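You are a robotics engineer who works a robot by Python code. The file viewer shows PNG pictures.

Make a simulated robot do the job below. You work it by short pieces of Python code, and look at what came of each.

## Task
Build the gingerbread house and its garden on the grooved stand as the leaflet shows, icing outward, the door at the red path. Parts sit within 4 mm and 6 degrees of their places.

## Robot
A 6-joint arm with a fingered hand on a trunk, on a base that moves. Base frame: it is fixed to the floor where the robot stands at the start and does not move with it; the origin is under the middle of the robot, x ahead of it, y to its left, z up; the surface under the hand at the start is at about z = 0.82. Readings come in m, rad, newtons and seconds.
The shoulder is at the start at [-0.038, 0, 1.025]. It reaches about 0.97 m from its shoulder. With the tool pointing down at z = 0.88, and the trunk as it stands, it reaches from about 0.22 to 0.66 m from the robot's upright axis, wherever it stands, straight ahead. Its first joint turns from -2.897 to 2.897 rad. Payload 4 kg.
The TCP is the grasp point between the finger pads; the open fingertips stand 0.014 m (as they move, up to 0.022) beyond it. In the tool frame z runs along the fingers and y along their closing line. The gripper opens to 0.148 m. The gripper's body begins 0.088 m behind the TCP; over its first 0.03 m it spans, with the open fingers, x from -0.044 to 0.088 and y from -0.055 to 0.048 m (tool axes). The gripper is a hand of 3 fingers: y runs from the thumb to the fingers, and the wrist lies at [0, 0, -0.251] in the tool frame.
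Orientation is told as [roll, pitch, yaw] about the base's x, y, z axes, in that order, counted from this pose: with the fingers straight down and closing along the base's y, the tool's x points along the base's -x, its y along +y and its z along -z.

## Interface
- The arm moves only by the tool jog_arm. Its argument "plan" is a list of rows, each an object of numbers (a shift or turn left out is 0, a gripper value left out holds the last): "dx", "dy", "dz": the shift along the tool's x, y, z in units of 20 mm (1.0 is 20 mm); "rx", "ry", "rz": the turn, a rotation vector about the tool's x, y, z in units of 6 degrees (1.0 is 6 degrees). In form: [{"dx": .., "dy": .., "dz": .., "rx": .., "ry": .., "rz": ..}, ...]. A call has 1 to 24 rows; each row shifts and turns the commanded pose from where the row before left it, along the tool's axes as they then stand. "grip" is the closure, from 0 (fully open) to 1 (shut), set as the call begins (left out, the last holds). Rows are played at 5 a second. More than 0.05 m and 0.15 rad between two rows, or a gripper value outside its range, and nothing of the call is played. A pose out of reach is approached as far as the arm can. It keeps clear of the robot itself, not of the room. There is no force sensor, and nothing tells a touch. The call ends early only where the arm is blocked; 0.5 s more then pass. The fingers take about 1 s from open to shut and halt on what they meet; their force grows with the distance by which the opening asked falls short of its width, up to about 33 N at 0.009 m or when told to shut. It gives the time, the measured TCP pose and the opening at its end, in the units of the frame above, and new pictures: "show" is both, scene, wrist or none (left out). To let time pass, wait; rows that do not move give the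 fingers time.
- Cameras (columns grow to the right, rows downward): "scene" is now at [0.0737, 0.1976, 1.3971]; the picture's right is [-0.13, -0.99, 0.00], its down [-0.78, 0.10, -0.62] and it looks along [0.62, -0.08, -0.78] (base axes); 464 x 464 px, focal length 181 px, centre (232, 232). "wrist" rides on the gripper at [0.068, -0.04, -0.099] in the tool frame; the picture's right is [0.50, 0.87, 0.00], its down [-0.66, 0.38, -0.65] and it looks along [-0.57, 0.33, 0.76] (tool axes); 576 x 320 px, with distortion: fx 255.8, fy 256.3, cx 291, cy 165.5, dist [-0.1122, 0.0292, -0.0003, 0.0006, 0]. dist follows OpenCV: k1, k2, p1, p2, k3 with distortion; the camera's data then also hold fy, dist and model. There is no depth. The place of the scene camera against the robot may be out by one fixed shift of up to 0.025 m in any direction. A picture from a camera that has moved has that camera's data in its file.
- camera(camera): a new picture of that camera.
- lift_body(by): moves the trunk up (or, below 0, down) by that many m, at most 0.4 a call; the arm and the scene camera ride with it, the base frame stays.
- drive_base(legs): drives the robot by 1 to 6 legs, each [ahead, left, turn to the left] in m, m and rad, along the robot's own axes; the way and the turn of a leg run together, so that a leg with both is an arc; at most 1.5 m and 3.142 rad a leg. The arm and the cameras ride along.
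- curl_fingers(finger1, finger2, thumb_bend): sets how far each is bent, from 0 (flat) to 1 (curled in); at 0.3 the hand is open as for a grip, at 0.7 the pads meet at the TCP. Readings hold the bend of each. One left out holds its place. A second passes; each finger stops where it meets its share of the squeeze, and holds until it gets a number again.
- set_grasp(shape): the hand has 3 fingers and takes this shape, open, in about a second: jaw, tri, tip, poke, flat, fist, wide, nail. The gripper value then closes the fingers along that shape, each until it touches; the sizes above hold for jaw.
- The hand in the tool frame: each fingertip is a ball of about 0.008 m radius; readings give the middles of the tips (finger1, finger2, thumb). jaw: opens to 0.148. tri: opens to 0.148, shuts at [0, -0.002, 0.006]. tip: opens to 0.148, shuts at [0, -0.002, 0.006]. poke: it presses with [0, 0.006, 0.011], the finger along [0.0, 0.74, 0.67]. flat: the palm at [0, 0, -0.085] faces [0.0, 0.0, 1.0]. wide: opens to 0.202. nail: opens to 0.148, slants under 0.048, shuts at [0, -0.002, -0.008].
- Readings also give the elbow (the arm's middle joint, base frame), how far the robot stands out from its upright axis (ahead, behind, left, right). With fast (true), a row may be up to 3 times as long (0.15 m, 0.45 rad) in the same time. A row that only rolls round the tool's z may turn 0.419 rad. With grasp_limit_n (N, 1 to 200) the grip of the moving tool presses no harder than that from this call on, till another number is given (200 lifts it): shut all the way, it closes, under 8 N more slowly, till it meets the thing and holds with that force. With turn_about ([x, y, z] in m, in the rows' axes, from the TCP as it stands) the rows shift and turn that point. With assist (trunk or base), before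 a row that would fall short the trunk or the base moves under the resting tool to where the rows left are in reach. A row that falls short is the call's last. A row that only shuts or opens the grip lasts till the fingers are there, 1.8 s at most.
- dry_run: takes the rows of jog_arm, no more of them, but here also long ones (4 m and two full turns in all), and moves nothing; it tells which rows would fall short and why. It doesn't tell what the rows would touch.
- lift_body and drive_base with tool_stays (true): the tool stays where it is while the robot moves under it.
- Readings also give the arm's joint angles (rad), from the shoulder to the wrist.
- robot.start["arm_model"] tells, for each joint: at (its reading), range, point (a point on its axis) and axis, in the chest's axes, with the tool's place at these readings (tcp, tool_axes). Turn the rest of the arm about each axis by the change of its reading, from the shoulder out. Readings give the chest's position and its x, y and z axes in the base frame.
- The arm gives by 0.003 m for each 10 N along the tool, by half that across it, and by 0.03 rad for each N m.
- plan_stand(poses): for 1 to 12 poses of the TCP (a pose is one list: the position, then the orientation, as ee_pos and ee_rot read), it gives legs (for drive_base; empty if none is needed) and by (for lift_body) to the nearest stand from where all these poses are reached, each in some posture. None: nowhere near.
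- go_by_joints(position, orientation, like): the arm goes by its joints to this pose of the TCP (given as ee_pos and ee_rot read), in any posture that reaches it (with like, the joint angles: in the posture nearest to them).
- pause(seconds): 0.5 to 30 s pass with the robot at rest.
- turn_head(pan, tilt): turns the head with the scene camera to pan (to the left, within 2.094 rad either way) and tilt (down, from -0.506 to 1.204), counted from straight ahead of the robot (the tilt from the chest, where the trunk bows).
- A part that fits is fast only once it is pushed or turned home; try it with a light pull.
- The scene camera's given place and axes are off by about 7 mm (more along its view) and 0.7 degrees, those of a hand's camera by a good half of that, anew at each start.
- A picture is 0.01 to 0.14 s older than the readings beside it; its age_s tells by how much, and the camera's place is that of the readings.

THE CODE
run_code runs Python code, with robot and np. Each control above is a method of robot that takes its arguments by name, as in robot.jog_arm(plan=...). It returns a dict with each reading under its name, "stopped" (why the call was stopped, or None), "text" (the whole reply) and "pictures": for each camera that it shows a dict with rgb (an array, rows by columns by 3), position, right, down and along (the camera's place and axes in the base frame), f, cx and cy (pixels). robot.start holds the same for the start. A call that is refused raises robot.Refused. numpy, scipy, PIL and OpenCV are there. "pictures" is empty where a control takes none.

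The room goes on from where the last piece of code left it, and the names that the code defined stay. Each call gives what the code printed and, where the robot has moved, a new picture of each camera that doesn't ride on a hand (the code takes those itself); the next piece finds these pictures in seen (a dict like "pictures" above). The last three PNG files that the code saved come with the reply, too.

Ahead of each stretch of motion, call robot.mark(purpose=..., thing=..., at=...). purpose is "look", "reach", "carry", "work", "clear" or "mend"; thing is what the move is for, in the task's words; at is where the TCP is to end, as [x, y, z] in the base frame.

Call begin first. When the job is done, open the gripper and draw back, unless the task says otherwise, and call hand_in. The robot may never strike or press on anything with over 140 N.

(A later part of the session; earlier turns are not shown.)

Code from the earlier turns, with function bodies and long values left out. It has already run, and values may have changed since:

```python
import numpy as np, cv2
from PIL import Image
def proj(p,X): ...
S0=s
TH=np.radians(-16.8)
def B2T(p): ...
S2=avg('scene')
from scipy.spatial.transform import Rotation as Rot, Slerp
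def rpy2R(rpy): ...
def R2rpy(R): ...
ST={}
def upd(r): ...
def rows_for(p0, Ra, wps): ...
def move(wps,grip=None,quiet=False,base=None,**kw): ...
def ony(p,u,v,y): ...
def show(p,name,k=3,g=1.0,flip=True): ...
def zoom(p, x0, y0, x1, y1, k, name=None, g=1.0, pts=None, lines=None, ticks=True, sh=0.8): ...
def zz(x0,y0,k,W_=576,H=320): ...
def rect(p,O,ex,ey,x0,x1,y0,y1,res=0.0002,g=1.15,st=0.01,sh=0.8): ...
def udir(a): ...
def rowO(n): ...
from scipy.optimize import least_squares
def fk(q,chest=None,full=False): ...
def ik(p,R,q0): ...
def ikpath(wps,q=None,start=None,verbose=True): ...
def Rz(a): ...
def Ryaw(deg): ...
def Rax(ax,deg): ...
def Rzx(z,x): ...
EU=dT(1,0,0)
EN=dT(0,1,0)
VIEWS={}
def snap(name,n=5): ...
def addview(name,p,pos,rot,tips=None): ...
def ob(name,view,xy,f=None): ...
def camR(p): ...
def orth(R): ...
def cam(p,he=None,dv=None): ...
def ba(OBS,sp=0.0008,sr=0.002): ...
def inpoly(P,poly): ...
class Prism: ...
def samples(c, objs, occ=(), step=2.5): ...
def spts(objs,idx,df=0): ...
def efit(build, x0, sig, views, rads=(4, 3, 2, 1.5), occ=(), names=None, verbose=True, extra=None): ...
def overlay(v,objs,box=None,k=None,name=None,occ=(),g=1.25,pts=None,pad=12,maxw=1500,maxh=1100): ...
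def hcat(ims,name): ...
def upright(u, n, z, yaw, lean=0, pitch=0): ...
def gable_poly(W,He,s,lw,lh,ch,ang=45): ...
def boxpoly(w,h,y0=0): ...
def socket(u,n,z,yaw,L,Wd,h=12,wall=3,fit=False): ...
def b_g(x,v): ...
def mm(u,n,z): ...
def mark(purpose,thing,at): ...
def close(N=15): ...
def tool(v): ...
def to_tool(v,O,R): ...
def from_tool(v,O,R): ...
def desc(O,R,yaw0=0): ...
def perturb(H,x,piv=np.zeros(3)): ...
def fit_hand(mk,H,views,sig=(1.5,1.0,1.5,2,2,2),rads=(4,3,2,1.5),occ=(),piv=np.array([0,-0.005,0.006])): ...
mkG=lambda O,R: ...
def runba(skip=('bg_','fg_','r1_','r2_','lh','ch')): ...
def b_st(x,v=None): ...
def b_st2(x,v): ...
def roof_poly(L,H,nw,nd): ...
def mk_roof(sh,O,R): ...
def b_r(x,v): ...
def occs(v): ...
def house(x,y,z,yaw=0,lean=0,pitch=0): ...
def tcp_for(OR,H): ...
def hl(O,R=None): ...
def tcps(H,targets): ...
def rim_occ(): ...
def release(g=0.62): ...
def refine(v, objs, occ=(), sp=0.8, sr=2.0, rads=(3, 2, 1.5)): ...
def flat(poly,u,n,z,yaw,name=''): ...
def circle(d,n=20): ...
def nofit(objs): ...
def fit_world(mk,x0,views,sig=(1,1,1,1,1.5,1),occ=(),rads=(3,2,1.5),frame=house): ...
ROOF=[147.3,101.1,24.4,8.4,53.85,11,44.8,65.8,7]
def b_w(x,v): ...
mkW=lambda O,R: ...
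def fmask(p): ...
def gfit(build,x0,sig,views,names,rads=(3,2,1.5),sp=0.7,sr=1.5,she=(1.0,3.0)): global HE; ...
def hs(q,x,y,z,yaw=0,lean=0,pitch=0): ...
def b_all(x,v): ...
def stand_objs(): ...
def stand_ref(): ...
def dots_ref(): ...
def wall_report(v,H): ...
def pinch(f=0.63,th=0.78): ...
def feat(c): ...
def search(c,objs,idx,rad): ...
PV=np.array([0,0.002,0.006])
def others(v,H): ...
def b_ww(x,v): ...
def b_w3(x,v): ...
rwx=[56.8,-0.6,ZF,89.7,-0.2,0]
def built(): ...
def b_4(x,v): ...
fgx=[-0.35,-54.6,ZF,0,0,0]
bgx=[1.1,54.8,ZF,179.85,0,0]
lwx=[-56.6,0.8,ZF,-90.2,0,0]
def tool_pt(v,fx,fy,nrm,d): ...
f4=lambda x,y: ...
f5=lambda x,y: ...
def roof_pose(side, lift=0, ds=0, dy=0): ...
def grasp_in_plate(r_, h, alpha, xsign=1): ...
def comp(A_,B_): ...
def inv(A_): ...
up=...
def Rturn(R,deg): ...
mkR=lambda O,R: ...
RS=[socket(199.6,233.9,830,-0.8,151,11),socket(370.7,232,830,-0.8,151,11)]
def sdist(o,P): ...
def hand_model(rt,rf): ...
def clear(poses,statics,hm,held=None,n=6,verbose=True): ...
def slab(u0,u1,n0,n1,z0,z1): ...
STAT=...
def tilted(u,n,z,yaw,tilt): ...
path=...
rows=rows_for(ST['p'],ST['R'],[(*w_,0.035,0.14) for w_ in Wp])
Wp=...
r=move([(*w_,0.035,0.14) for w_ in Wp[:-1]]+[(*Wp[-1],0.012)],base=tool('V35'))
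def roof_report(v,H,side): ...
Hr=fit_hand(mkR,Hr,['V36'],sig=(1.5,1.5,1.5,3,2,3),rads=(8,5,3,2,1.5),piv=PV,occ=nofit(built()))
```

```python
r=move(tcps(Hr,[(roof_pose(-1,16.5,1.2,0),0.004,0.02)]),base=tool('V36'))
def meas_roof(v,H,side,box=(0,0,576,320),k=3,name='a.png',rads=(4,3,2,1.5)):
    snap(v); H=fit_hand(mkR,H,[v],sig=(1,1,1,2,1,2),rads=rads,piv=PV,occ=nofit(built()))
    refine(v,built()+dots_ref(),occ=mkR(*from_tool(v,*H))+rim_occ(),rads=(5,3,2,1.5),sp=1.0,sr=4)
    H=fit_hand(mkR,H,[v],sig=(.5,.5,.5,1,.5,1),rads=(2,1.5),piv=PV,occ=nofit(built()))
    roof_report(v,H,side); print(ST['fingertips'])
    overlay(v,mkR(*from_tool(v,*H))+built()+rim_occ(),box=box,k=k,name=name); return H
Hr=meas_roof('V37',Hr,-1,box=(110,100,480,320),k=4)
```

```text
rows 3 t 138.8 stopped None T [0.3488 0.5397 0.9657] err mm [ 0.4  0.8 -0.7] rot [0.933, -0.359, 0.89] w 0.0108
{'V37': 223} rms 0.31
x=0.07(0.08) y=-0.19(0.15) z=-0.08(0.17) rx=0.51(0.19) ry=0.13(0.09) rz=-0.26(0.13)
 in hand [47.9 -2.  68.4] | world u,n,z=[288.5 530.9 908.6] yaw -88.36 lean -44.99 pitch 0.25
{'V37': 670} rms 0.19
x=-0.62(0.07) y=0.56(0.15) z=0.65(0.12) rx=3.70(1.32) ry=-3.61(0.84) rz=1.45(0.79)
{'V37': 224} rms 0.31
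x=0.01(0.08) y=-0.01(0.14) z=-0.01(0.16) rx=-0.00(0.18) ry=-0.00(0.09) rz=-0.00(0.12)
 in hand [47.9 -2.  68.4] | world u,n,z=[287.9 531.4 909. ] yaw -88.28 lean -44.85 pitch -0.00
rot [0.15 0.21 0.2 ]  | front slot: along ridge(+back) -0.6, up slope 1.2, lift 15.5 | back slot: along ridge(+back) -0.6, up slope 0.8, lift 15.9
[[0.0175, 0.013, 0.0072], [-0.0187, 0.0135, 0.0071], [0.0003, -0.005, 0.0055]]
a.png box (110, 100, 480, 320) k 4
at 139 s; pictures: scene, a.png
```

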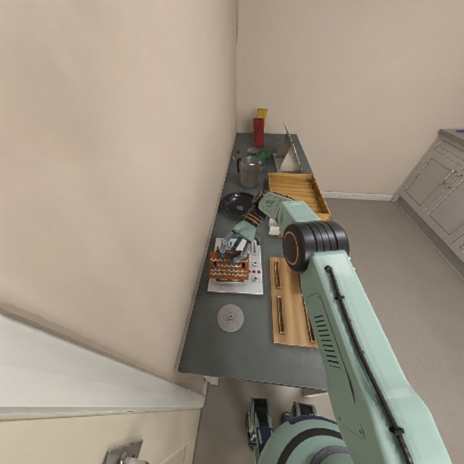

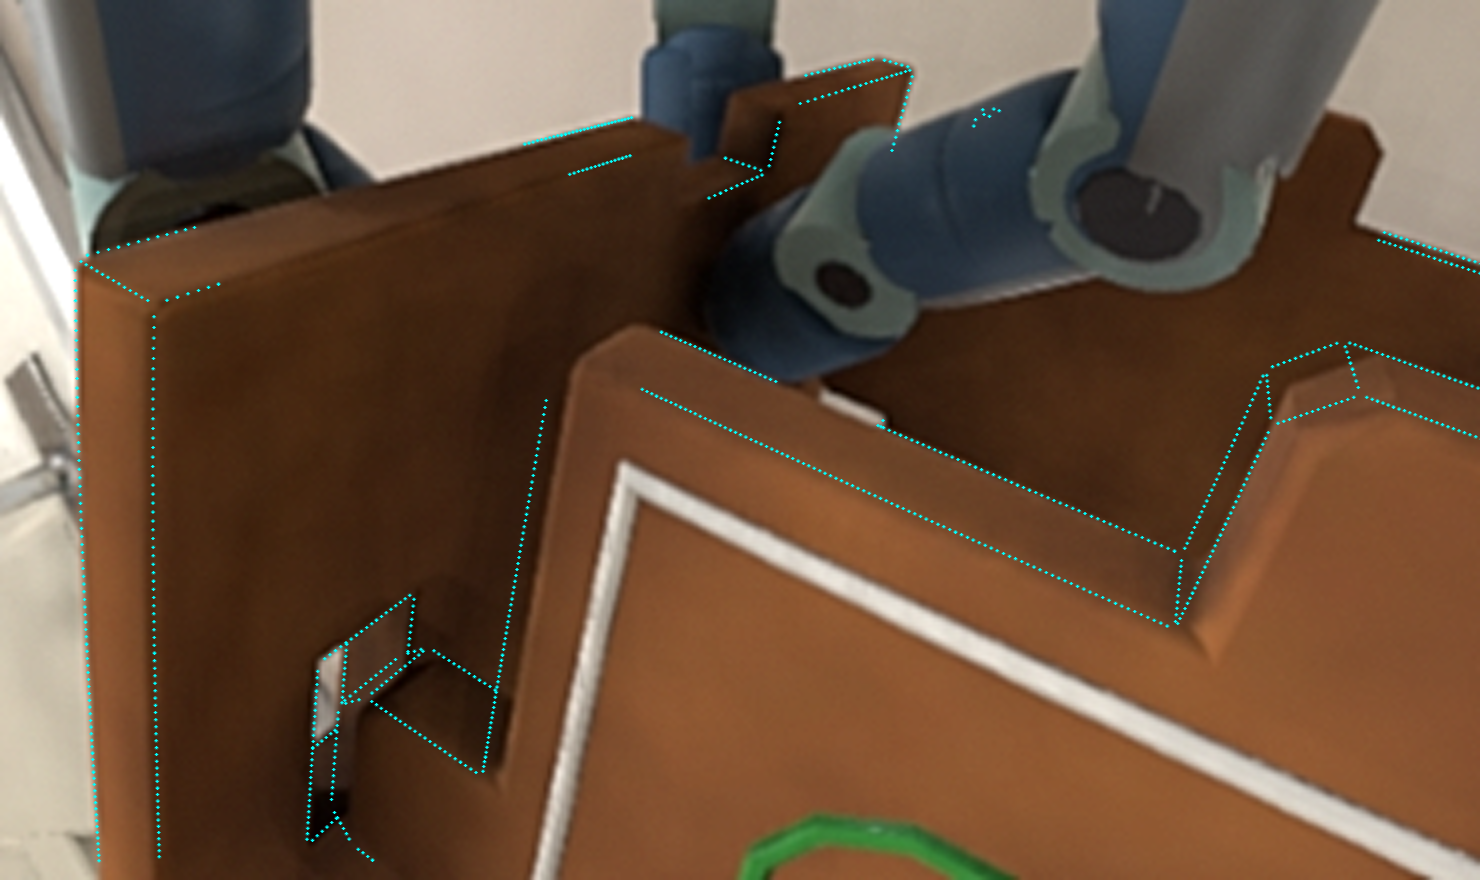

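```python
import itertools
def coarse(v,objs,occ,span=3.0,st=0.75):
    p=VIEWS[v]; p.pop('dv',None); c=cam(p); c['fm']=fmask(p); idx=samples(c,objs,occ,step=4)
    P=spts(objs,idx); uv=proj(c,P); tg=proj(c,spts(objs,idx,0.01))-uv; tg/=np.linalg.norm(tg,axis=1)[:,None]+1e-12; nr=np.stack([-tg[:,1],tg[:,0]],1)
    F=cv2.GaussianBlur(feat(c),(0,0),1.0); gx=cv2.Sobel(F,cv2.CV_32F,1,0)/8; gy=cv2.Sobel(F,cv2.CV_32F,0,1)/8; best=None
    for d in itertools.product(np.arange(-span,span+.01,st),repeat=3):
        q=proj(c,P-np.array(d)/1000).astype('f4'); a=cv2.remap(gx,q[None,:,0],q[None,:,1],cv2.INTER_LINEAR)[0]; b=cv2.remap(gy,q[None,:,0],q[None,:,1],cv2.INTER_LINEAR)[0]
        s_=np.sqrt(np.minimum(np.linalg.norm(a*nr[:,:1]+b*nr[:,1:],axis=1),15)).mean()*(1-0.002*np.dot(d,d))
        if best is None or s_>best[0]: best=(s_,d)
    return np.array(best[1])
def refine(v,objs,occ=(),sp=1.2,sr=2.5,rads=(3,2,1.5),co=True):
    p=VIEWS[v]; d0=coarse(v,objs,occ) if co else np.zeros(3); p.pop('dv',None)
    def b(x,vv):
        Rd=Rot.from_rotvec(np.array(x[3:])/1000).as_matrix()
        return [Prism(o.poly,o.t,p['tcp']+Rd.T@(o.O-p['tcp']-np.array(x[:3])/1000),Rd.T@o.R,o.holes,o.name,o.fit) for o in objs]
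    x=efit(b,np.r_[d0,0,0,0],[sp]*3+[sr]*3,[v],rads=rads,occ=occ,names='x y z rx ry rz'.split()); p['dv']=x/1000
def meas_roof(v,H,side,box=(0,0,576,320),k=3,name='a.png',rads=(4,3,2,1.5),new=True):
    if new: snap(v)
    VIEWS[v].pop('dv',None)
    H=fit_hand(mkR,H,[v],sig=(1,1,1,2,1,2),rads=rads,piv=PV,occ=nofit(built()))
    refine(v,built()+dots_ref(),occ=mkR(*from_tool(v,*H))+rim_occ())
    roof_report(v,H,side); print(ST['fingertips'])
    overlay(v,mkR(*from_tool(v,*H))+built()+rim_occ(),box=box,k=k,name=name); return H
Hr=meas_roof('V37',Hr,-1,box=(110,100,480,320),k=4,new=False)
```

```text
{'V37': 222} rms 0.31
x=0.00(0.09) y=-0.01(0.15) z=-0.00(0.17) rx=0.01(0.19) ry=0.01(0.09) rz=-0.00(0.13)
 in hand [47.9 -2.1 68.4] | world u,n,z=[288.5 530.8 908.6] yaw -88.35 lean -44.98 pitch 0.25
{'V37': 665} rms 0.23
x=-1.13(0.07) y=-0.14(0.15) z=1.46(0.09) rx=-0.29(1.41) ry=-2.78(0.91) rz=0.68(1.00)
rot [0.18 0.01 0.35]  | front slot: along ridge(+back) -1.5, up slope 1.7, lift 16.5 | back slot: along ridge(+back) -1.5, up slope 1.0, lift 16.5
[[0.0175, 0.013, 0.0072], [-0.0187, 0.0135, 0.0071], [0.0003, -0.005, 0.0055]]
a.png box (110, 100, 480, 320) k 4
at 139 s; pictures: a.png
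```

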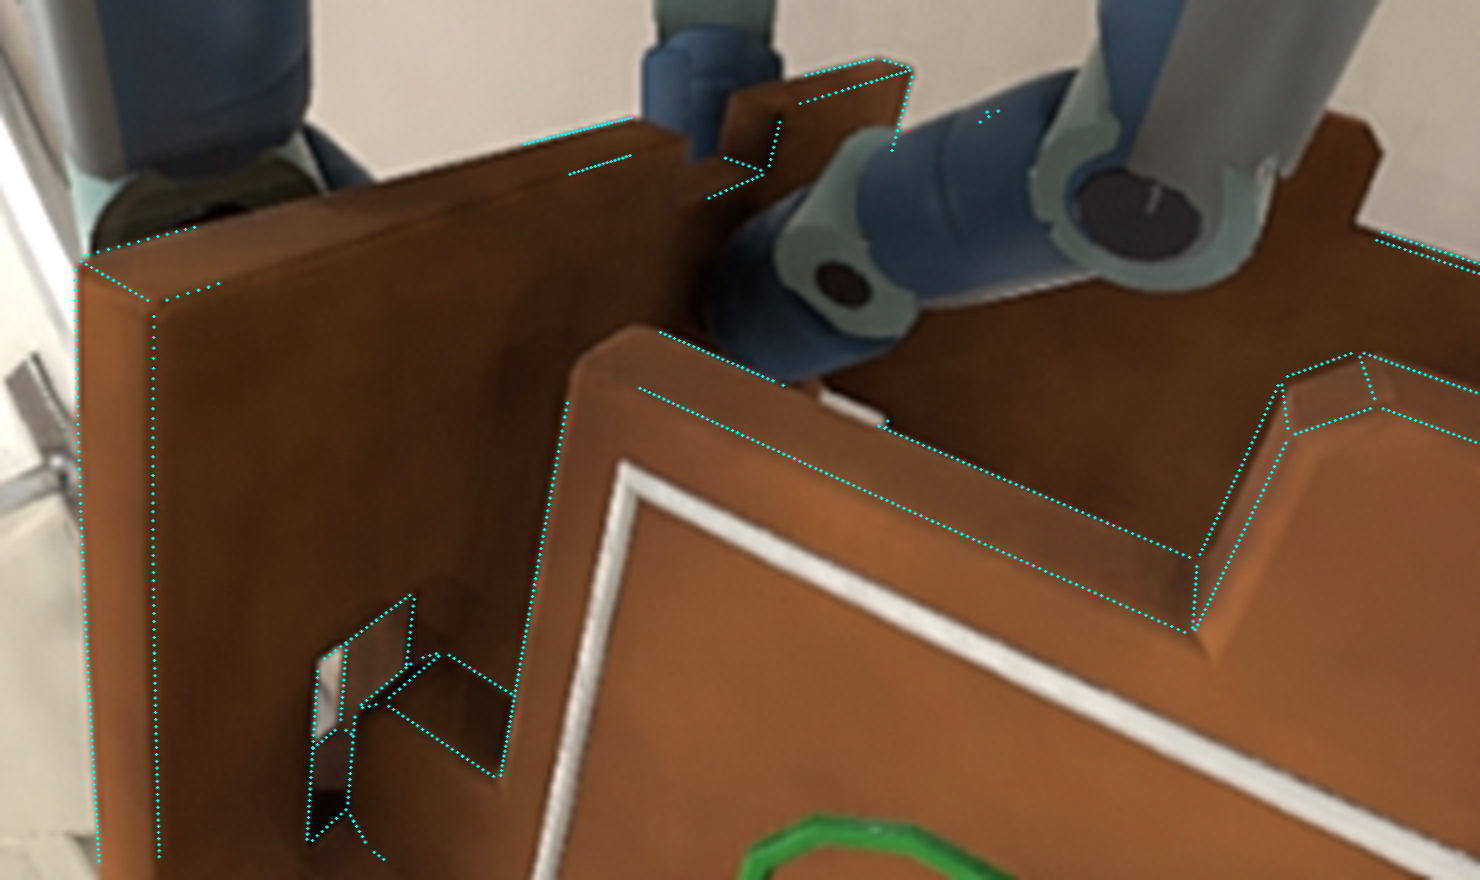

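```python
r=move(tcps(Hr,[(roof_pose(-1,15.5,1.2,-0.5),0.004,0.02),(roof_pose(-1,7,1.0,-0.5),0.003,0.02)]),base=tool('V37'))
Hr=meas_roof('V38',Hr,-1,box=(110,80,576,320),k=3)
```

```text
rows 4 t 139.8 stopped None T [0.3553 0.5408 0.9583] err mm [ 0.8  2.  -1.3] rot [0.937, -0.371, 0.887] w 0.0108
{'V38': 193} rms 0.28
x=0.05(0.11) y=-0.06(0.19) z=-0.10(0.21) rx=-0.06(0.21) ry=0.01(0.11) rz=0.04(0.17)
 in hand [48.  -2.  68.3] | world u,n,z=[296.3 533.9 903.6] yaw -88.28 lean -45.07 pitch -0.21
{'V38': 608} rms 0.27
x=-2.07(0.06) y=-0.63(0.08) z=-0.78(0.09) rx=-0.90(1.19) ry=-3.27(0.89) rz=-2.23(0.67)
rot [ 0.12  0.27 -0.04]  | front slot: along ridge(+back) 0.4, up slope 1.2, lift 6.0 | back slot: along ridge(+back) 0.4, up slope 1.3, lift 6.6
[[0.0175, 0.013, 0.0072], [-0.0187, 0.0135, 0.0071], [0.0003, -0.005, 0.0055]]
a.png box (110, 80, 576, 320) k 3
at 140 s; pictures: scene, a.png
```

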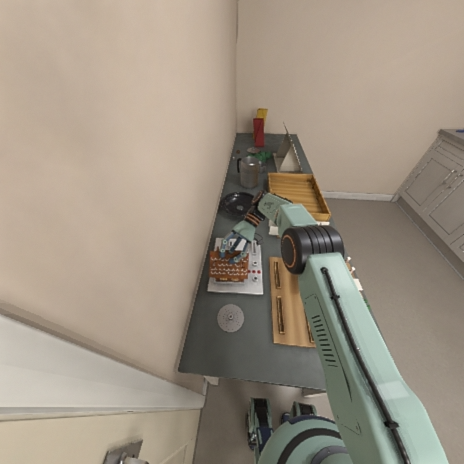

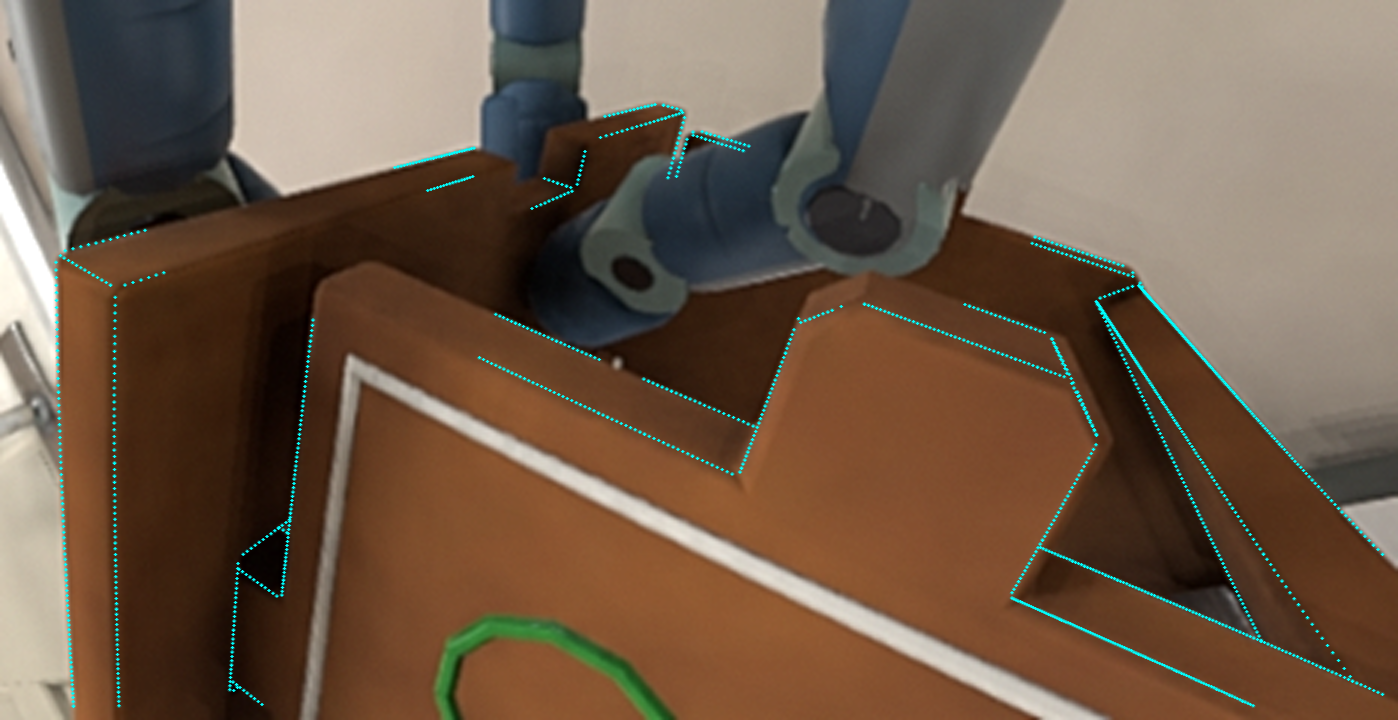

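```python
r=move(tcps(Hr,[(roof_pose(-1,0.2,0,0.1),0.003,0.02)]),base=tool('V38'))
Hr=meas_roof('V39',Hr,-1,box=(110,80,576,320),k=3)
STAT['rl']=mkR(*roof_pose(-1,0,-0.3))[0]
T0=tool('V39'); Rr=roof_pose(-1)[1]; d_,m_=Rr[:,1],Rr[:,2]
for rt,rf in ((28,36),(36,36),(36,45)):
  for a,b in ((1,0),(1,0.3),(1,0.55)):
    v=(a*d_+b*m_); v/=np.linalg.norm(v); print(rt,rf,a,b,end=' ')
    clear([T0,(T0[0]+v*0.06,T0[1])],{k:STAT[k] for k in('fg','bg','rl','rw')},hand_model(rt,rf),n=13)
```

```text
rows 3 t 140.9 stopped None T [0.3588 0.5408 0.9538] err mm [ 0.2  1.4 -0.3] rot [0.938, -0.362, 0.881] w 0.0108
{'V39': 176} rms 0.29
x=-1.44(0.21) y=0.49(0.27) z=1.13(0.27) rx=-0.18(0.23) ry=-1.12(0.18) rz=2.18(0.30)
 in hand [45.4  0.5 70.4] | world u,n,z=[296.3 536.6 898.2] yaw -90.65 lean -46.59 pitch 0.68
{'V39': 497} rms 0.29
x=-1.09(0.07) y=-0.85(0.09) z=1.68(0.10) rx=-1.29(1.40) ry=-2.19(1.17) rz=-1.64(0.75)
rot [-1.47 -2.06 -1.03]  | front slot: along ridge(+back) 2.2, up slope -1.1, lift 4.0 | back slot: along ridge(+back) 2.1, up slope 0.8, lift 0.1
[[0.0175, 0.013, 0.0072], [-0.0187, 0.0135, 0.0071], [0.0003, -0.005, 0.0055]]
a.png box (110, 80, 576, 320) k 3
28 36 1 0 0 {'hand': (np.float64(3.1), 'f2', 'rl')}
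28 36 1 0.3 0 {'hand': (np.float64(3.1), 'f2', 'rl')}
28 36 1 0.55 0 {'hand': (np.float64(3.1), 'f2', 'rl')}
36 36 1 0 0 {'hand': (np.float64(3.1), 'f2', 'rl')}
36 36 1 0.3 0 {'hand': (np.float64(3.1), 'f2', 'rl')}
36 36 1 0.55 0 {'hand': (np.float64(3.1), 'f2', 'rl')}
36 45 1 0 0 {'hand': (np.float64(7.4), 'f2', 'rl')}
36 45 1 0.3 0 {'hand': (np.float64(7.4), 'f2', 'rl')}
36 45 1 0.55 0 {'hand': (np.float64(7.4), 'f2', 'rl')}
at 141 s; pictures: scene, a.png
```

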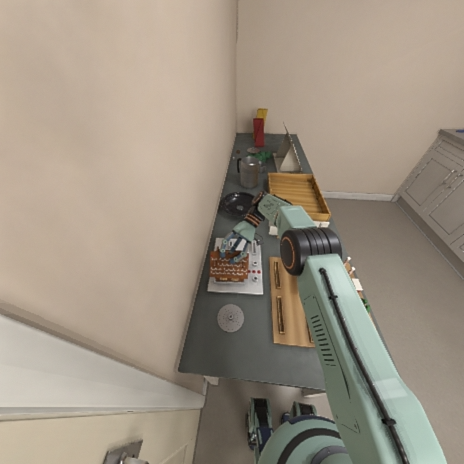

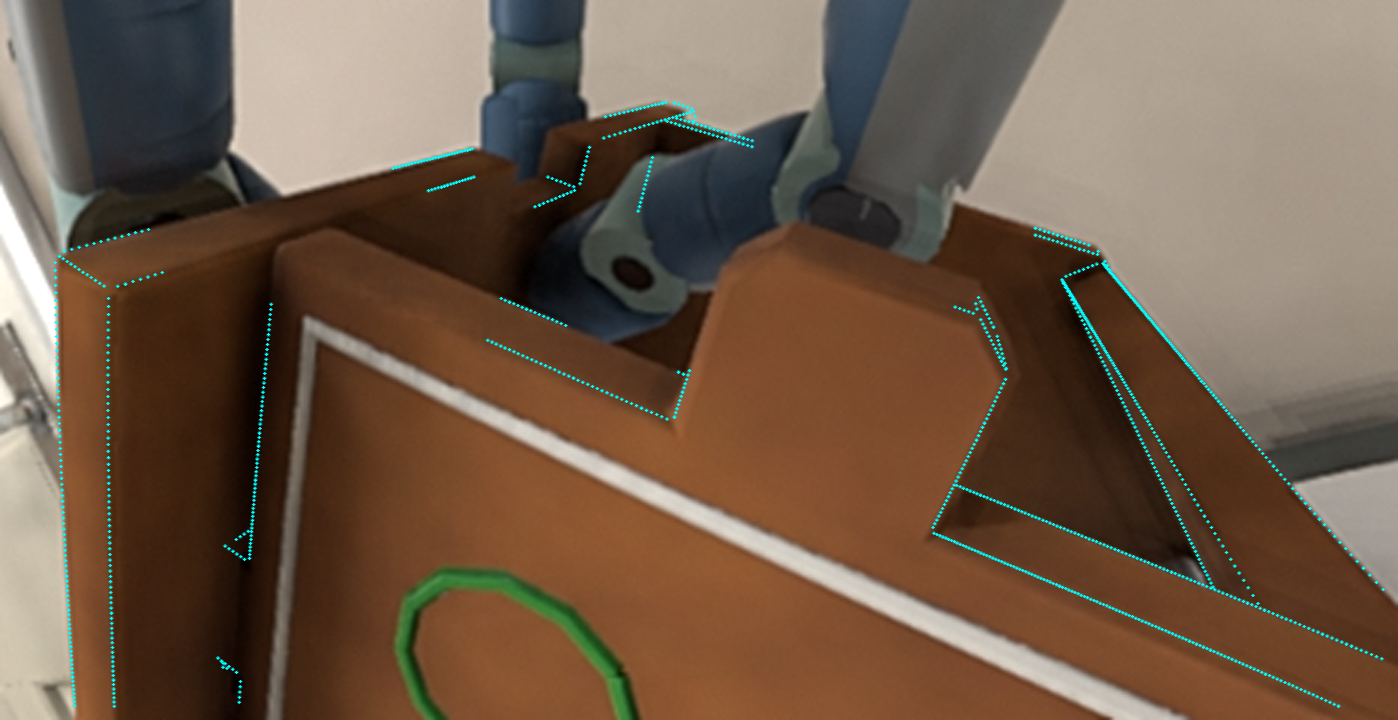

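```python
v=(d_+0.45*m_); v/=np.linalg.norm(v)
mark('clear','the left roof plate',ST['p']+v*0.06)
r=upd(robot.jog_arm(plan=[{'dx':0}],grip=0.55)); print(r['gripper_width'],r['bend'])
snap('V40')
r=move([(ST['p']+v*0.03,None,0.012),(ST['p']+v*0.06,None,0.016)])
snap('V41'); print(r['joint angles'])
def rp(side,x):
    O,R=roof_pose(side,x[2],x[1],x[0]); piv=O+R[:,1]*0.055; Rd=R@Rot.from_rotvec(np.radians(x[3:6])).as_matrix()@R.T
    return piv+Rd@(O-piv),Rd@R
rlx=np.zeros(6)
for v_ in('V40','V41'): refine(v_,built()+dots_ref(),occ=mkR(*rp(-1,rlx))+rim_occ())
rlx=efit(lambda x,v:mkR(*rp(-1,x)),rlx,[1.5,1.5,1.5,1,1,1],['V40','V41'],occ=nofit(built()),rads=(5,3,2,1.5),names='dy ds lift rx ry rz'.split())
hcat([overlay(v_,mkR(*rp(-1,rlx))+built(),box=(100,40,576,320),k=2) for v_ in('V40','V41')],'a.png')
```

```text
0.0667 [0.52, 0.51, 0.52]
rows 5 t 143.5 stopped None T [0.3802 0.5397 1.0096] err mm [ 0.1 -1.7 -0.1] rot [0.935, -0.36, 0.881] w 0.0664
[-0.211, 1.18, 0.0, 0.473, 0.738, 1.997, -2.627]
{'V40': 562} rms 0.27
x=-1.02(0.05) y=-0.78(0.11) z=1.44(0.07) rx=-2.27(0.97) ry=-2.76(0.70) rz=-1.72(0.72)
{'V41': 323} rms 0.35
x=-0.70(0.22) y=2.20(0.43) z=-0.11(0.23) rx=0.47(2.41) ry=-0.96(1.79) rz=-0.22(2.14)
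{'V40': 234, 'V41': 152} rms 0.22
dy=0.42(0.13) ds=-0.58(0.08) lift=-0.27(0.16) rx=0.51(0.21) ry=-0.32(0.10) rz=-0.42(0.10)
at 144 s; pictures: scene, a.png
```

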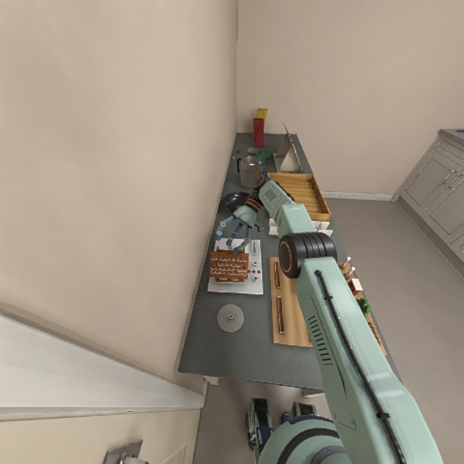

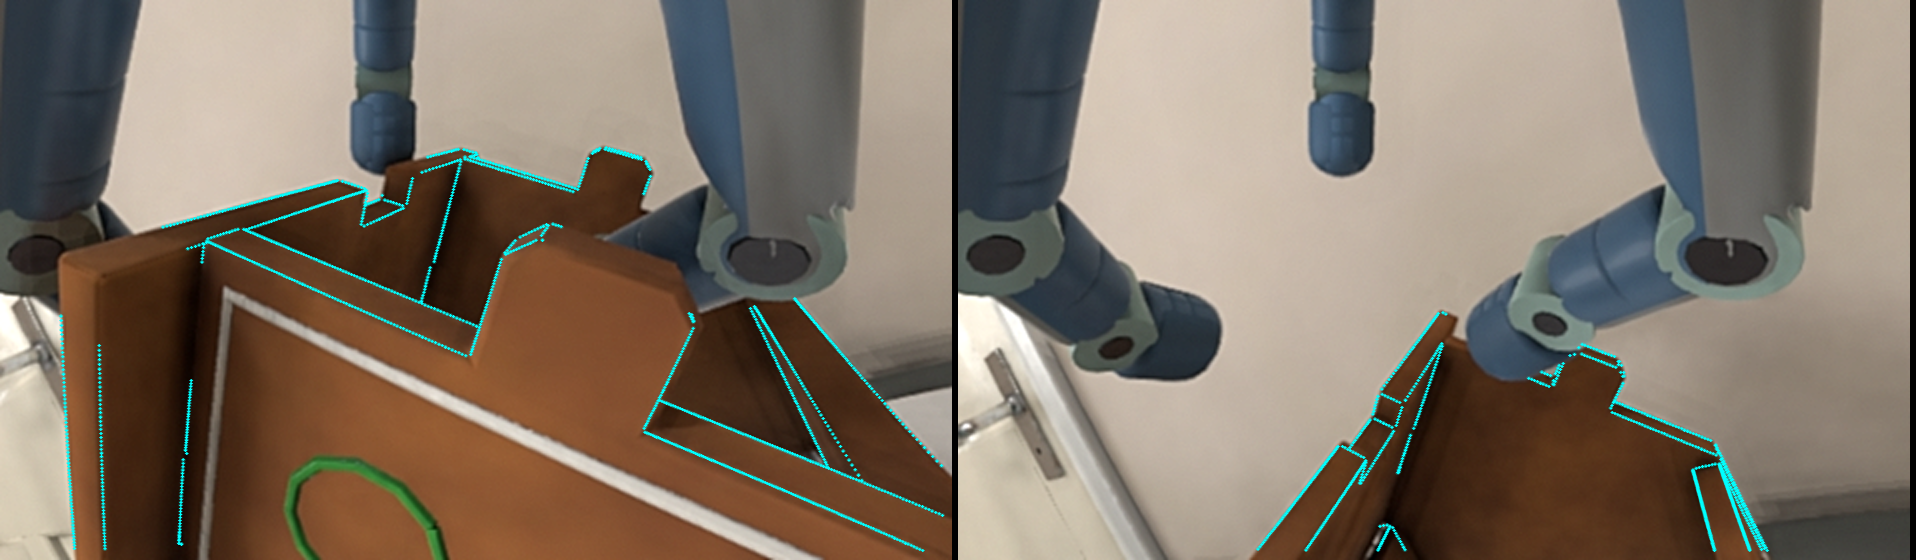

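```python
STAT['rl']=mkR(*rp(-1,rlx))[0]
def built(): return mkG(*house(*fgx))+mkG(*house(*bgx))+mkW(*house(*rwx))+mkW(*house(*lwx))+mkR(*rp(-1,rlx))
P2=upright(370.7,232.6,830,-0.6)
g2=grasp_in_plate(-68,73,-90); g2=(g2[0]+np.array([0,0,-0.001]),g2[1])
WA=[(mm(385,500,1045),Rax(EN,25)@Ryaw(80)),(mm(390,400,1075),Ryaw(10)),(mm(400,270,1070),Ryaw(-120))]
q,st=ikpath(WA); clear([(ST['p'],ST['R'])]+WA,STAT,hand_model(41,41),n=10)
cp0=list(ST['chest position']); BACK=0.12
ST['chest position']=list(np.array(cp0)-EU*BACK); st=(st[0]-EU*BACK,st[1])
WB=[(mm(285,234,1050),Rax(EN,-25)@Ryaw(-180)),comp(up(P2,0.075),g2),comp(P2,g2),comp(up(P2,0.04),g2)]
q,st2=ikpath(WB,q,st); clear([st]+WB[:-1],STAT,hand_model(36,36),n=10)
print('hand to rack',clear([comp(P2,g2)],{'table':STAT['table'],'rs':RS[0]},hand_model(36,36)))
print('carry with the base staying back')
WC=[comp(upright(385,240,890,5),g2),comp(tilted(440,360,940,55,25),g2),comp(roof_pose(1,45,5),g2),comp(roof_pose(1,0),g2)]
q3,st3=ikpath(WC,q,st2)
ST['chest position']=cp0
S2_={k:v for k,v in STAT.items() if k!='roof2'}
clear([st2]+WC,S2_,hand_model(4.5,23),(mkR,inv(g2)),n=10)
```

```text
[0.385 0.5   1.045] q [-0.36  0.9   0.69  0.11  1.83 -2.6 ] err 0.0000 margin 0.05
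[0.39  0.4   1.075] q [-0.25  0.42  1.41 -0.04  1.18 -1.48] err 0.0000 margin 0.32
[0.4  0.27 1.07] q [-0.01  0.41  1.44 -0.    1.15  0.53] err 0.0000 margin 0.83
0 {'hand': (np.float64(25.1), 'thumb', 'rl')}
1 {'hand': (np.float64(65.0), 'thumb', 'rl')}
2 {'hand': (np.float64(101.8), 'f1', 'rl')}
[0.285 0.234 1.05 ] q [0.08 0.22 1.9  0.1  0.46 1.42] err 0.0000 margin 0.67
[0.297 0.236 0.978] q [ 0.09  0.77  2.33 -0.08 -1.66  1.58] err 0.0000 margin 0.18
[0.297 0.236 0.903] q [ 0.08  1.    2.21 -0.08 -1.77  1.57] err 0.0000 margin 0.24
[0.297 0.236 0.943] q [ 0.09  0.88  2.27 -0.08 -1.72  1.57] err 0.0000 margin 0.29
0 {'hand': (np.float64(100.0), 'f2', 'roof2')}
1 {'hand': (np.float64(9.1), 'f2', 'roof2')}
2 {'hand': (np.float64(2.8), 'f2', 'roof2')}
0 {'hand': (np.float64(4.0), 'wrist', 'table')}
hand to rack None
carry with the base staying back
[0.312 0.236 0.963] q [ 0.15  0.82  2.25 -0.24 -1.64  1.58] err 0.0000 margin 0.31
[0.371 0.319 1.005] q [ 0.29  0.87  1.67 -1.27 -1.46  1.6 ] err 0.0000 margin 0.41
[0.423 0.462 0.983] q [ 0.08  1.47  0.34 -1.6  -1.67  1.98] err 0.0000 margin 0.30
[0.395 0.461 0.947] q [ 0.08  1.36  0.69 -1.62 -1.67  1.74] err 0.0000 margin 0.34
0 {'hand': (np.float64(44.0), 'wrist', 'table'), 'held': (np.float64(39.0), '', 'table')}
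1 {'hand': (np.float64(63.9), 'wrist', 'table'), 'held': (np.float64(59.0), '', 'table')}
2 {'hand': (np.float64(23.1), 'thumb', 'fg'), 'held': (np.float64(30.0), '', 'fg')}
3 {'hand': (np.float64(1.2), 'thumb', 'fg'), 'held': (np.float64(-0.5), '', 'bg')}
at 144 s; pictures: none, as the robot has not moved
```

```python
# wrist seen in S0 (tool pointing down at [0.344,0.024,1.137]) : outline points on planes beside the tool axis
for nm_,px,y in [('disc bottom',(320,80.7),0.024+0.05),('disc near',(306.5,50),0.024+0.05),('disc far',(351,20),0.024+0.05),('neck L',(303,103),0.024+0.04),('neck R',(365,98),0.024-0.04)]:
    print(nm_,(ony(S0,*px,y)-np.array([0.3441,0.0238,1.1374])).round(3))
def ring(p,c,R,r_,ax):
    a=np.linspace(0,2*np.pi,40); e=[R[:,i] for i in range(3) if i!=ax]; return c+r_*(np.cos(a)[:,None]*e[0]+np.sin(a)[:,None]*e[1])
im=cv2.resize(S2['rgb'],None,fx=4,fy=4,interpolation=cv2.INTER_CUBIC).copy()
p_=np.array([1.4739,-0.5979,1.1379]); R_=rpy2R([-0.001,0,0.755]); wc=p_+R_@[0,0,-0.251]
for L,col in ((ring(S2,wc+R_[:,1]*0.05,R_,0.06,1),(0,255,255)),(ring(S2,p_+R_@[0,0,-0.185],R_,0.06,2),(255,255,0)),(ring(S2,p_+R_@[0,0,-0.14],R_,0.045,2),(255,0,255))):
    cv2.polylines(im,[((proj(S2,L)+.5)*4).astype('i4')],False,col,1,cv2.LINE_AA)
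Image.fromarray(im[100:1200,1200:]).save('a.png')
```

```text
disc bottom [-0.04   0.05   0.209]
disc near [0.011 0.05  0.227]
disc far [-0.061  0.05   0.252]
neck L [0.006 0.04  0.176]
neck R [-0.005 -0.04   0.182]
at 144 s; pictures: a.png
```

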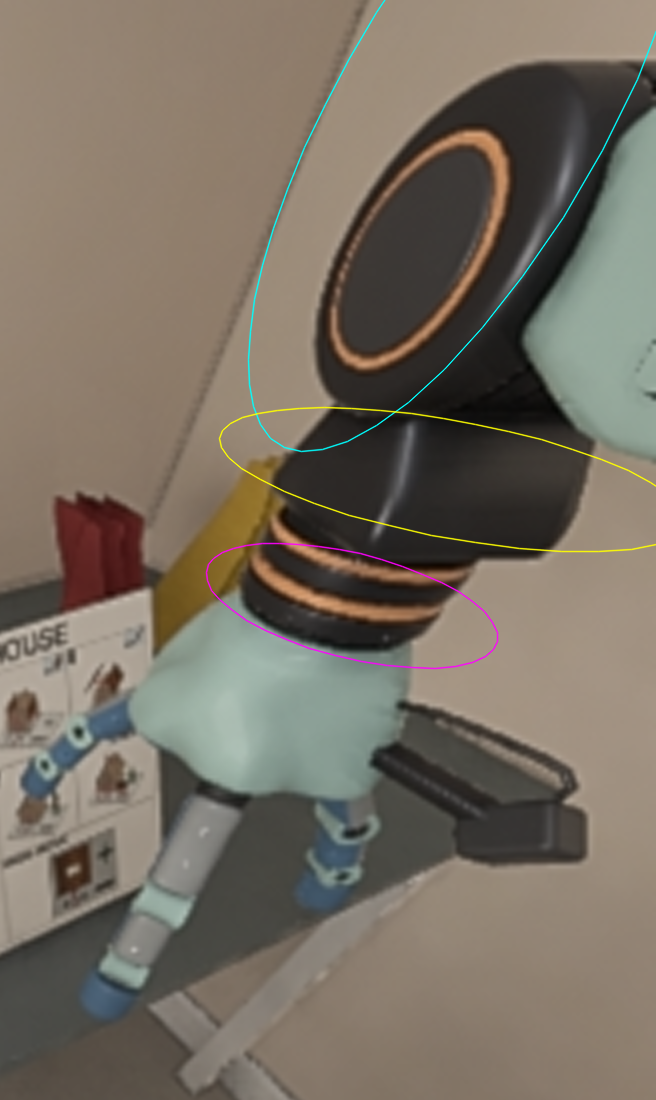

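```python
mark('reach','the right roof plate',comp(P2,g2)[0])
r=move([(*w_,0.04,0.145) for w_ in WA],grip=0.62)
snap('V42')
r=upd(robot.drive_base(legs=[[-0.12,0,0]])); print(r['stopped'],B2T(r['robot x, y, heading'][:2]),np.degrees(r['robot x, y, heading'][2]-TH),B2T(ST['p']))
WB=[(mm(283,236,1050),Rax(EN,-25)@Ryaw(-180)),comp(up(P2,0.075),g2)]
ikpath(WB)
print(robot.dry_run(plan=rows_for(ST['p'],ST['R'],[(*w_,0.04,0.145) for w_ in WB]))['text'])
```

```text
rows 30 t 150.3 stopped None T [0.4009 0.272  1.071 ] err mm [1.4 1.6 1. ] rot [-0.001, 0.001, -2.387] w 0.0566
None [-0.25187868  0.26615885] -0.04495917684620057 [0.28206257 0.27151338 1.0681    ]
[0.283 0.236 1.05 ] q [0.07 0.21 1.91 0.09 0.46 1.42] err 0.0000 margin 0.66
[0.297 0.236 0.978] q [ 0.09  0.77  2.33 -0.08 -1.67  1.57] err 0.0000 margin 0.17
would fall short: row 11, 12, 13, 14, 15, 16 (row 11: the arm can't take that pose from this posture; short by 0.009 m and 0.14 rad; another posture of the arm reaches the last pose; with assist the robot looks for a place from which the rows are in reach)
fingertips at the last pose, as now bent (base frame): [[0.575, -0.027, 1.01], [0.576, -0.028, 0.948], [0.593, 0.024, 0.98]]
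at 152 s; pictures: scene
```

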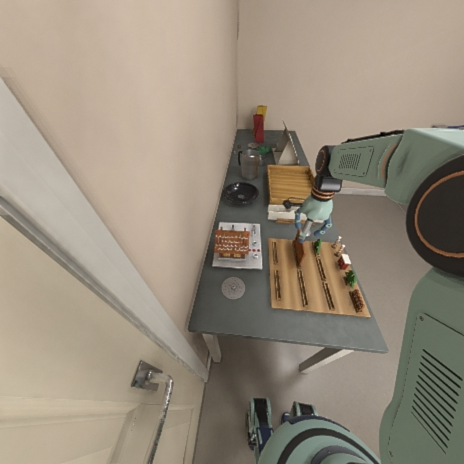

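```python
qa=np.array(ST['joint angles']); qb,_=ikpath(WB,verbose=False)
pa,Ra=fk(qa); off=(ST['p']-pa, ST['R']@Ra.T)
def jpath(qs,ns):
    out=[]
    for a,b,n in zip(qs[:-1],qs[1:],ns):
        for t in np.linspace(0,1,n+1)[1:]:
            p,R=fk(a*(1-t)+b*t); out.append((p,R))
    return out
qm=np.array([0.07,0.27,0,2.0,0.0,0.0,1.5]); qm1=np.array([0.07,0.24,0,1.9,0.0,0.45,1.45]); qm2=np.array([0.075,0.38,0,2.08,0.0,-0.4,1.5])
WJ=jpath([qa,qm1,qm2,qb],[9,6,9])
for w_ in WJ[::3]: print((B2T(w_[0])*1000).round(0),end=' ')
clear([(ST['p'],ST['R'])]+WJ[2::3],STAT,hand_model(36,36),n=4)
rows=rows_for(ST['p'],ST['R'],[(*w_,0.049,0.149) for w_ in WJ]); print(len(rows))
print(robot.dry_run(plan=rows[:24])['text'])
```

```text
[ 284.  266. 1063.] [ 288.  252. 1049.] [ 288.  237. 1040.] [ 302.  225. 1027.] [ 341.  221. 1012.] [ 359.  219. 1001.] [352. 223. 981.] [325. 230. 975.] 0 {'hand': (np.float64(108.8), 'f2', 'roof2')}
1 {'hand': (np.float64(96.9), 'f2', 'roof2')}
2 {'hand': (np.float64(90.3), 'f2', 'roof2')}
3 {'hand': (np.float64(58.1), 'f2', 'roof2')}
4 {'hand': (np.float64(52.2), 'f2', 'roof2')}
5 {'hand': (np.float64(29.3), 'f2', 'roof2')}
6 {'hand': (np.float64(15.7), 'f2', 'roof2')}
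7 {'hand': (np.float64(9.1), 'f2', 'roof2')}
24
every row is in reach
fingertips at the last pose, as now bent (base frame): [[0.575, -0.027, 1.01], [0.576, -0.028, 0.948], [0.593, 0.024, 0.979]]
at 152 s; pictures: scene
```

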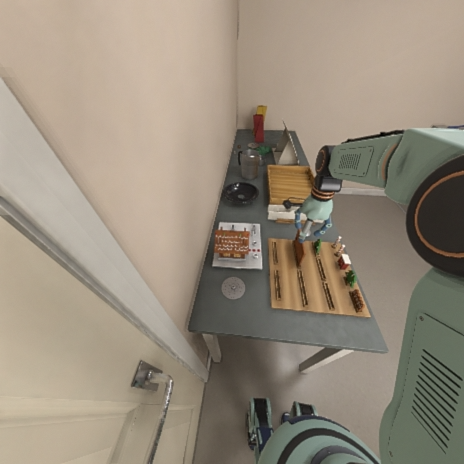

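```python
def planar(u,z,pitch,q):
    def f(x):
        qq=q.copy(); qq[[1,3,5]]=x; p,R=fk(qq); t=B2T(p); return [t[0]-u/1000,t[2]-z/1000,0.3*(np.arctan2(R[:,2]@EU,-R[2,2])-np.radians(pitch))]
    qq=q.copy(); qq[[1,3,5]]=least_squares(f,q[[1,3,5]]).x; return qq
qs=[qa,planar(285,1045,22,qm1),planar(289,1025,42,qm),planar(293,1003,62,qm2),qb]; print(np.round(qs,2))
WJ=jpath(qs,[9,4,4,5])
clear([(ST['p'],ST['R'])]+WJ[1::4],STAT,hand_model(36,36),n=4)
rows=rows_for(ST['p'],ST['R'],[(*w_,0.049,0.149) for w_ in WJ]); t_=robot.dry_run(plan=rows)['text']; print(len(rows),t_)
if t_.startswith('every'):
    r=move([(*w_,0.049,0.149) for w_ in WJ]); print(r['joint angles'])
    snap('V43')
    p2x=fit_world(mkR,[370.7,232.6,830,-0.6,0,0],['V43'],sig=(2,2,2,1,.5,.5),occ=RS,frame=upright,rads=(6,4,3,2,1.5))
    overlay('V43',mkR(*upright(*p2x))+RS,box=(0,0,576,320),k=3,name='a.png')
```

```text
[[-0.01  0.41  0.    1.45  0.    1.15  0.52]
 [ 0.07  0.24  0.    1.86  0.    0.52  1.45]
 [ 0.07  0.21  0.    2.16  0.   -0.09  1.5 ]
 [ 0.08  0.35  0.    2.35  0.   -0.78  1.5 ]
 [ 0.09  0.77  0.    2.33 -0.08 -1.67  1.57]]
0 {'hand': (np.float64(116.7), 'f2', 'roof2')}
1 {'hand': (np.float64(104.1), 'f2', 'roof2')}
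2 {'hand': (np.float64(87.1), 'f2', 'roof2')}
3 {'hand': (np.float64(57.7), 'f2', 'roof2')}
4 {'hand': (np.float64(34.5), 'f2', 'roof2')}
5 {'hand': (np.float64(9.1), 'f2', 'roof2')}
22 every row is in reach
fingertips at the last pose, as now bent (base frame): [[0.576, -0.028, 1.01], [0.576, -0.028, 0.948], [0.593, 0.024, 0.98]]
rows 22 t 157.0 stopped None T [0.2956 0.2361 0.9792] err mm [-1.5  0.7  1.2] rot [-1.242, 1.566, 1.592] w 0.0566
[0.086, 0.768, 0.0, 2.334, -0.075, -1.663, 1.58]
{'V43': 206} rms 0.27
x=368.80(1.18) y=232.44(0.40) z=827.84(0.94) yaw=-0.69(0.12) lean=-0.14(0.19) pitch=0.20(0.36)
a.png box (0, 0, 576, 320) k 3
at 157 s; pictures: scene, a.png
```

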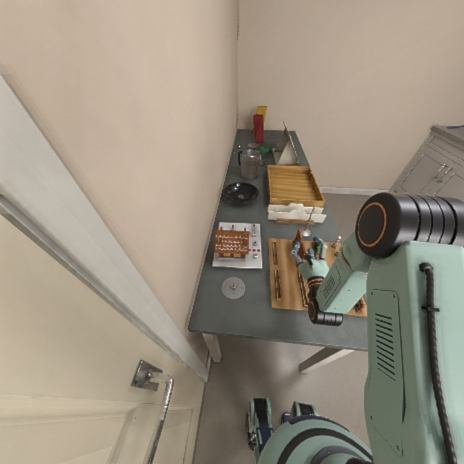

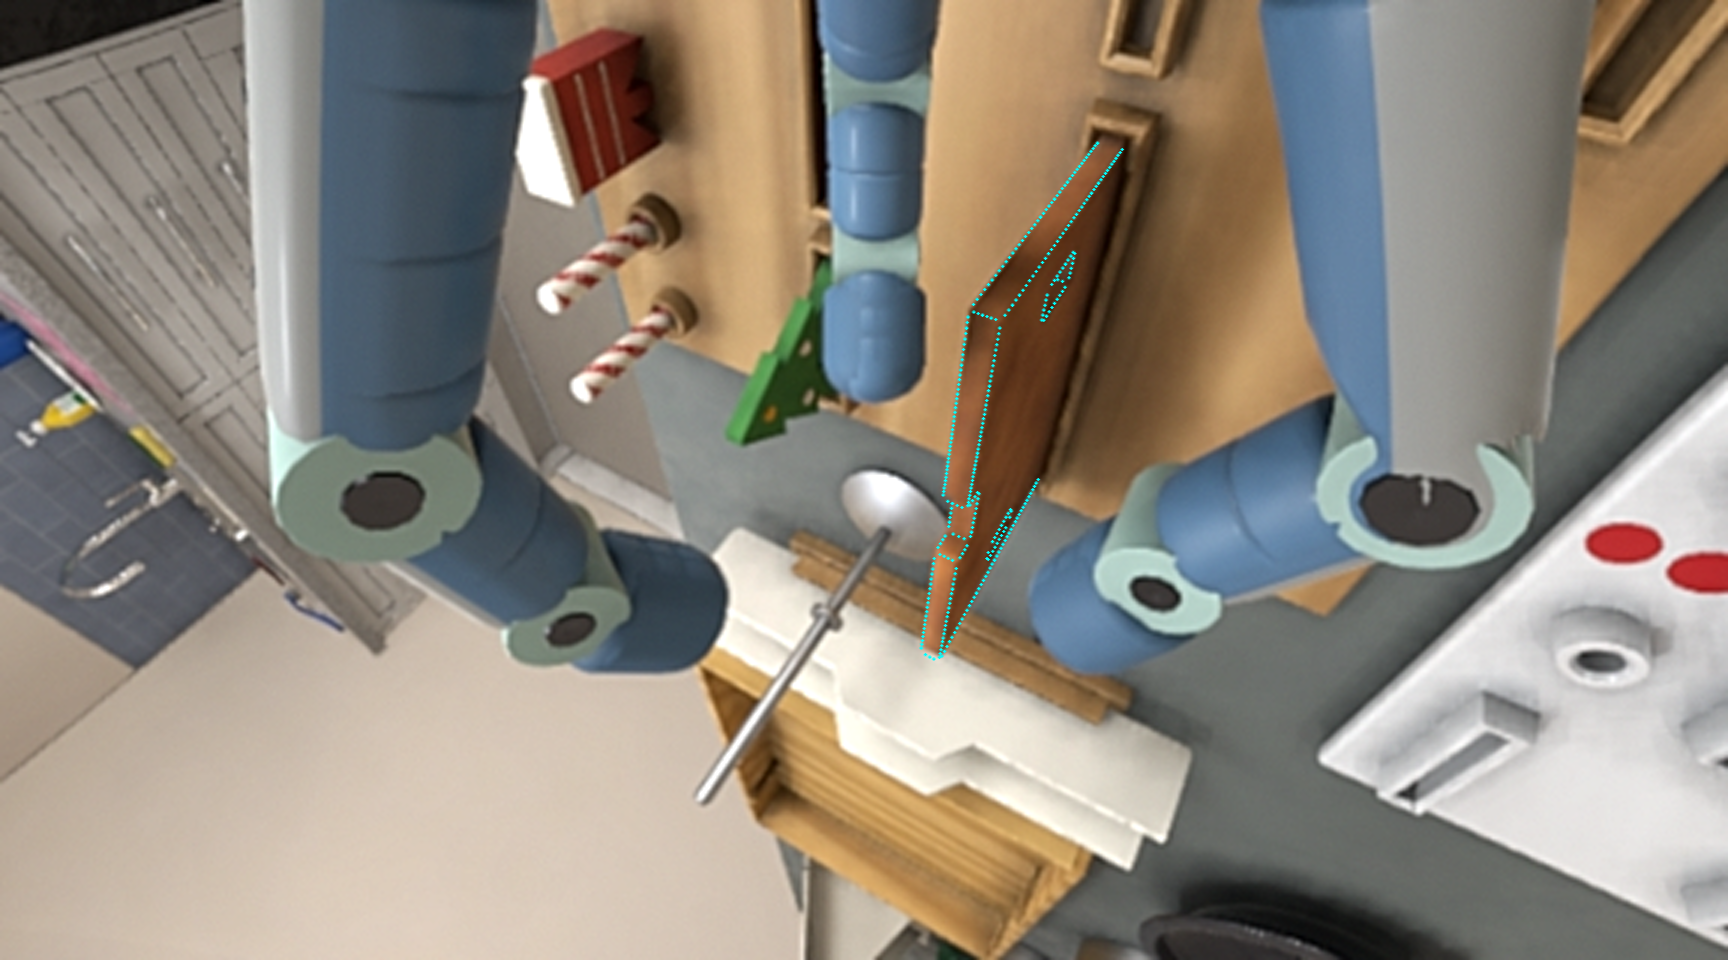

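```python
P2=upright(*p2x[:4]); g2=grasp_in_plate(-66.2,80,-90)
Gp2=comp(P2,g2)
r=move([(*Gp2,0.02)],base=tool('V43'),grasp_limit_n=28)
snap('V44')
Hq=fit_hand(mkR,to_tool('V44',*P2),['V44'],occ=RS,sig=(1.5,1.5,1.5,.7,.7,.7),piv=PV)
print('near edge in tool',(comp(Hq,(np.array([-ROOF[0]/2000,0.08,0]),np.eye(3)))[0]*1000).round(1))
t,R=tool('V44')
overlay('V44',mkR(*from_tool('V44',*Hq))+RS,box=(150,40,450,320),k=4,name='a.png',pts=t+VIEWS['V44']['tips']@R.T);
```

```text
rows 4 t 158.1 stopped None T [0.2966 0.236  0.9091] err mm [-0.1  1.3  1.3] rot [1.805, 1.564, -1.643] w 0.0566
{'V44': 250} rms 0.30
x=-0.14(0.40) y=-0.19(0.29) z=0.87(0.70) rx=-0.08(0.10) ry=-0.08(0.19) rz=0.06(0.15)
 in hand [-81.7   1.1  72.2] | world u,n,z=[369.5 232.6 827.6] yaw -0.77 lean 0.06 pitch -0.08
near edge in tool [-1.5  1.6 -1.2]
a.png box (150, 40, 450, 320) k 4
at 158 s; pictures: scene, a.png
```

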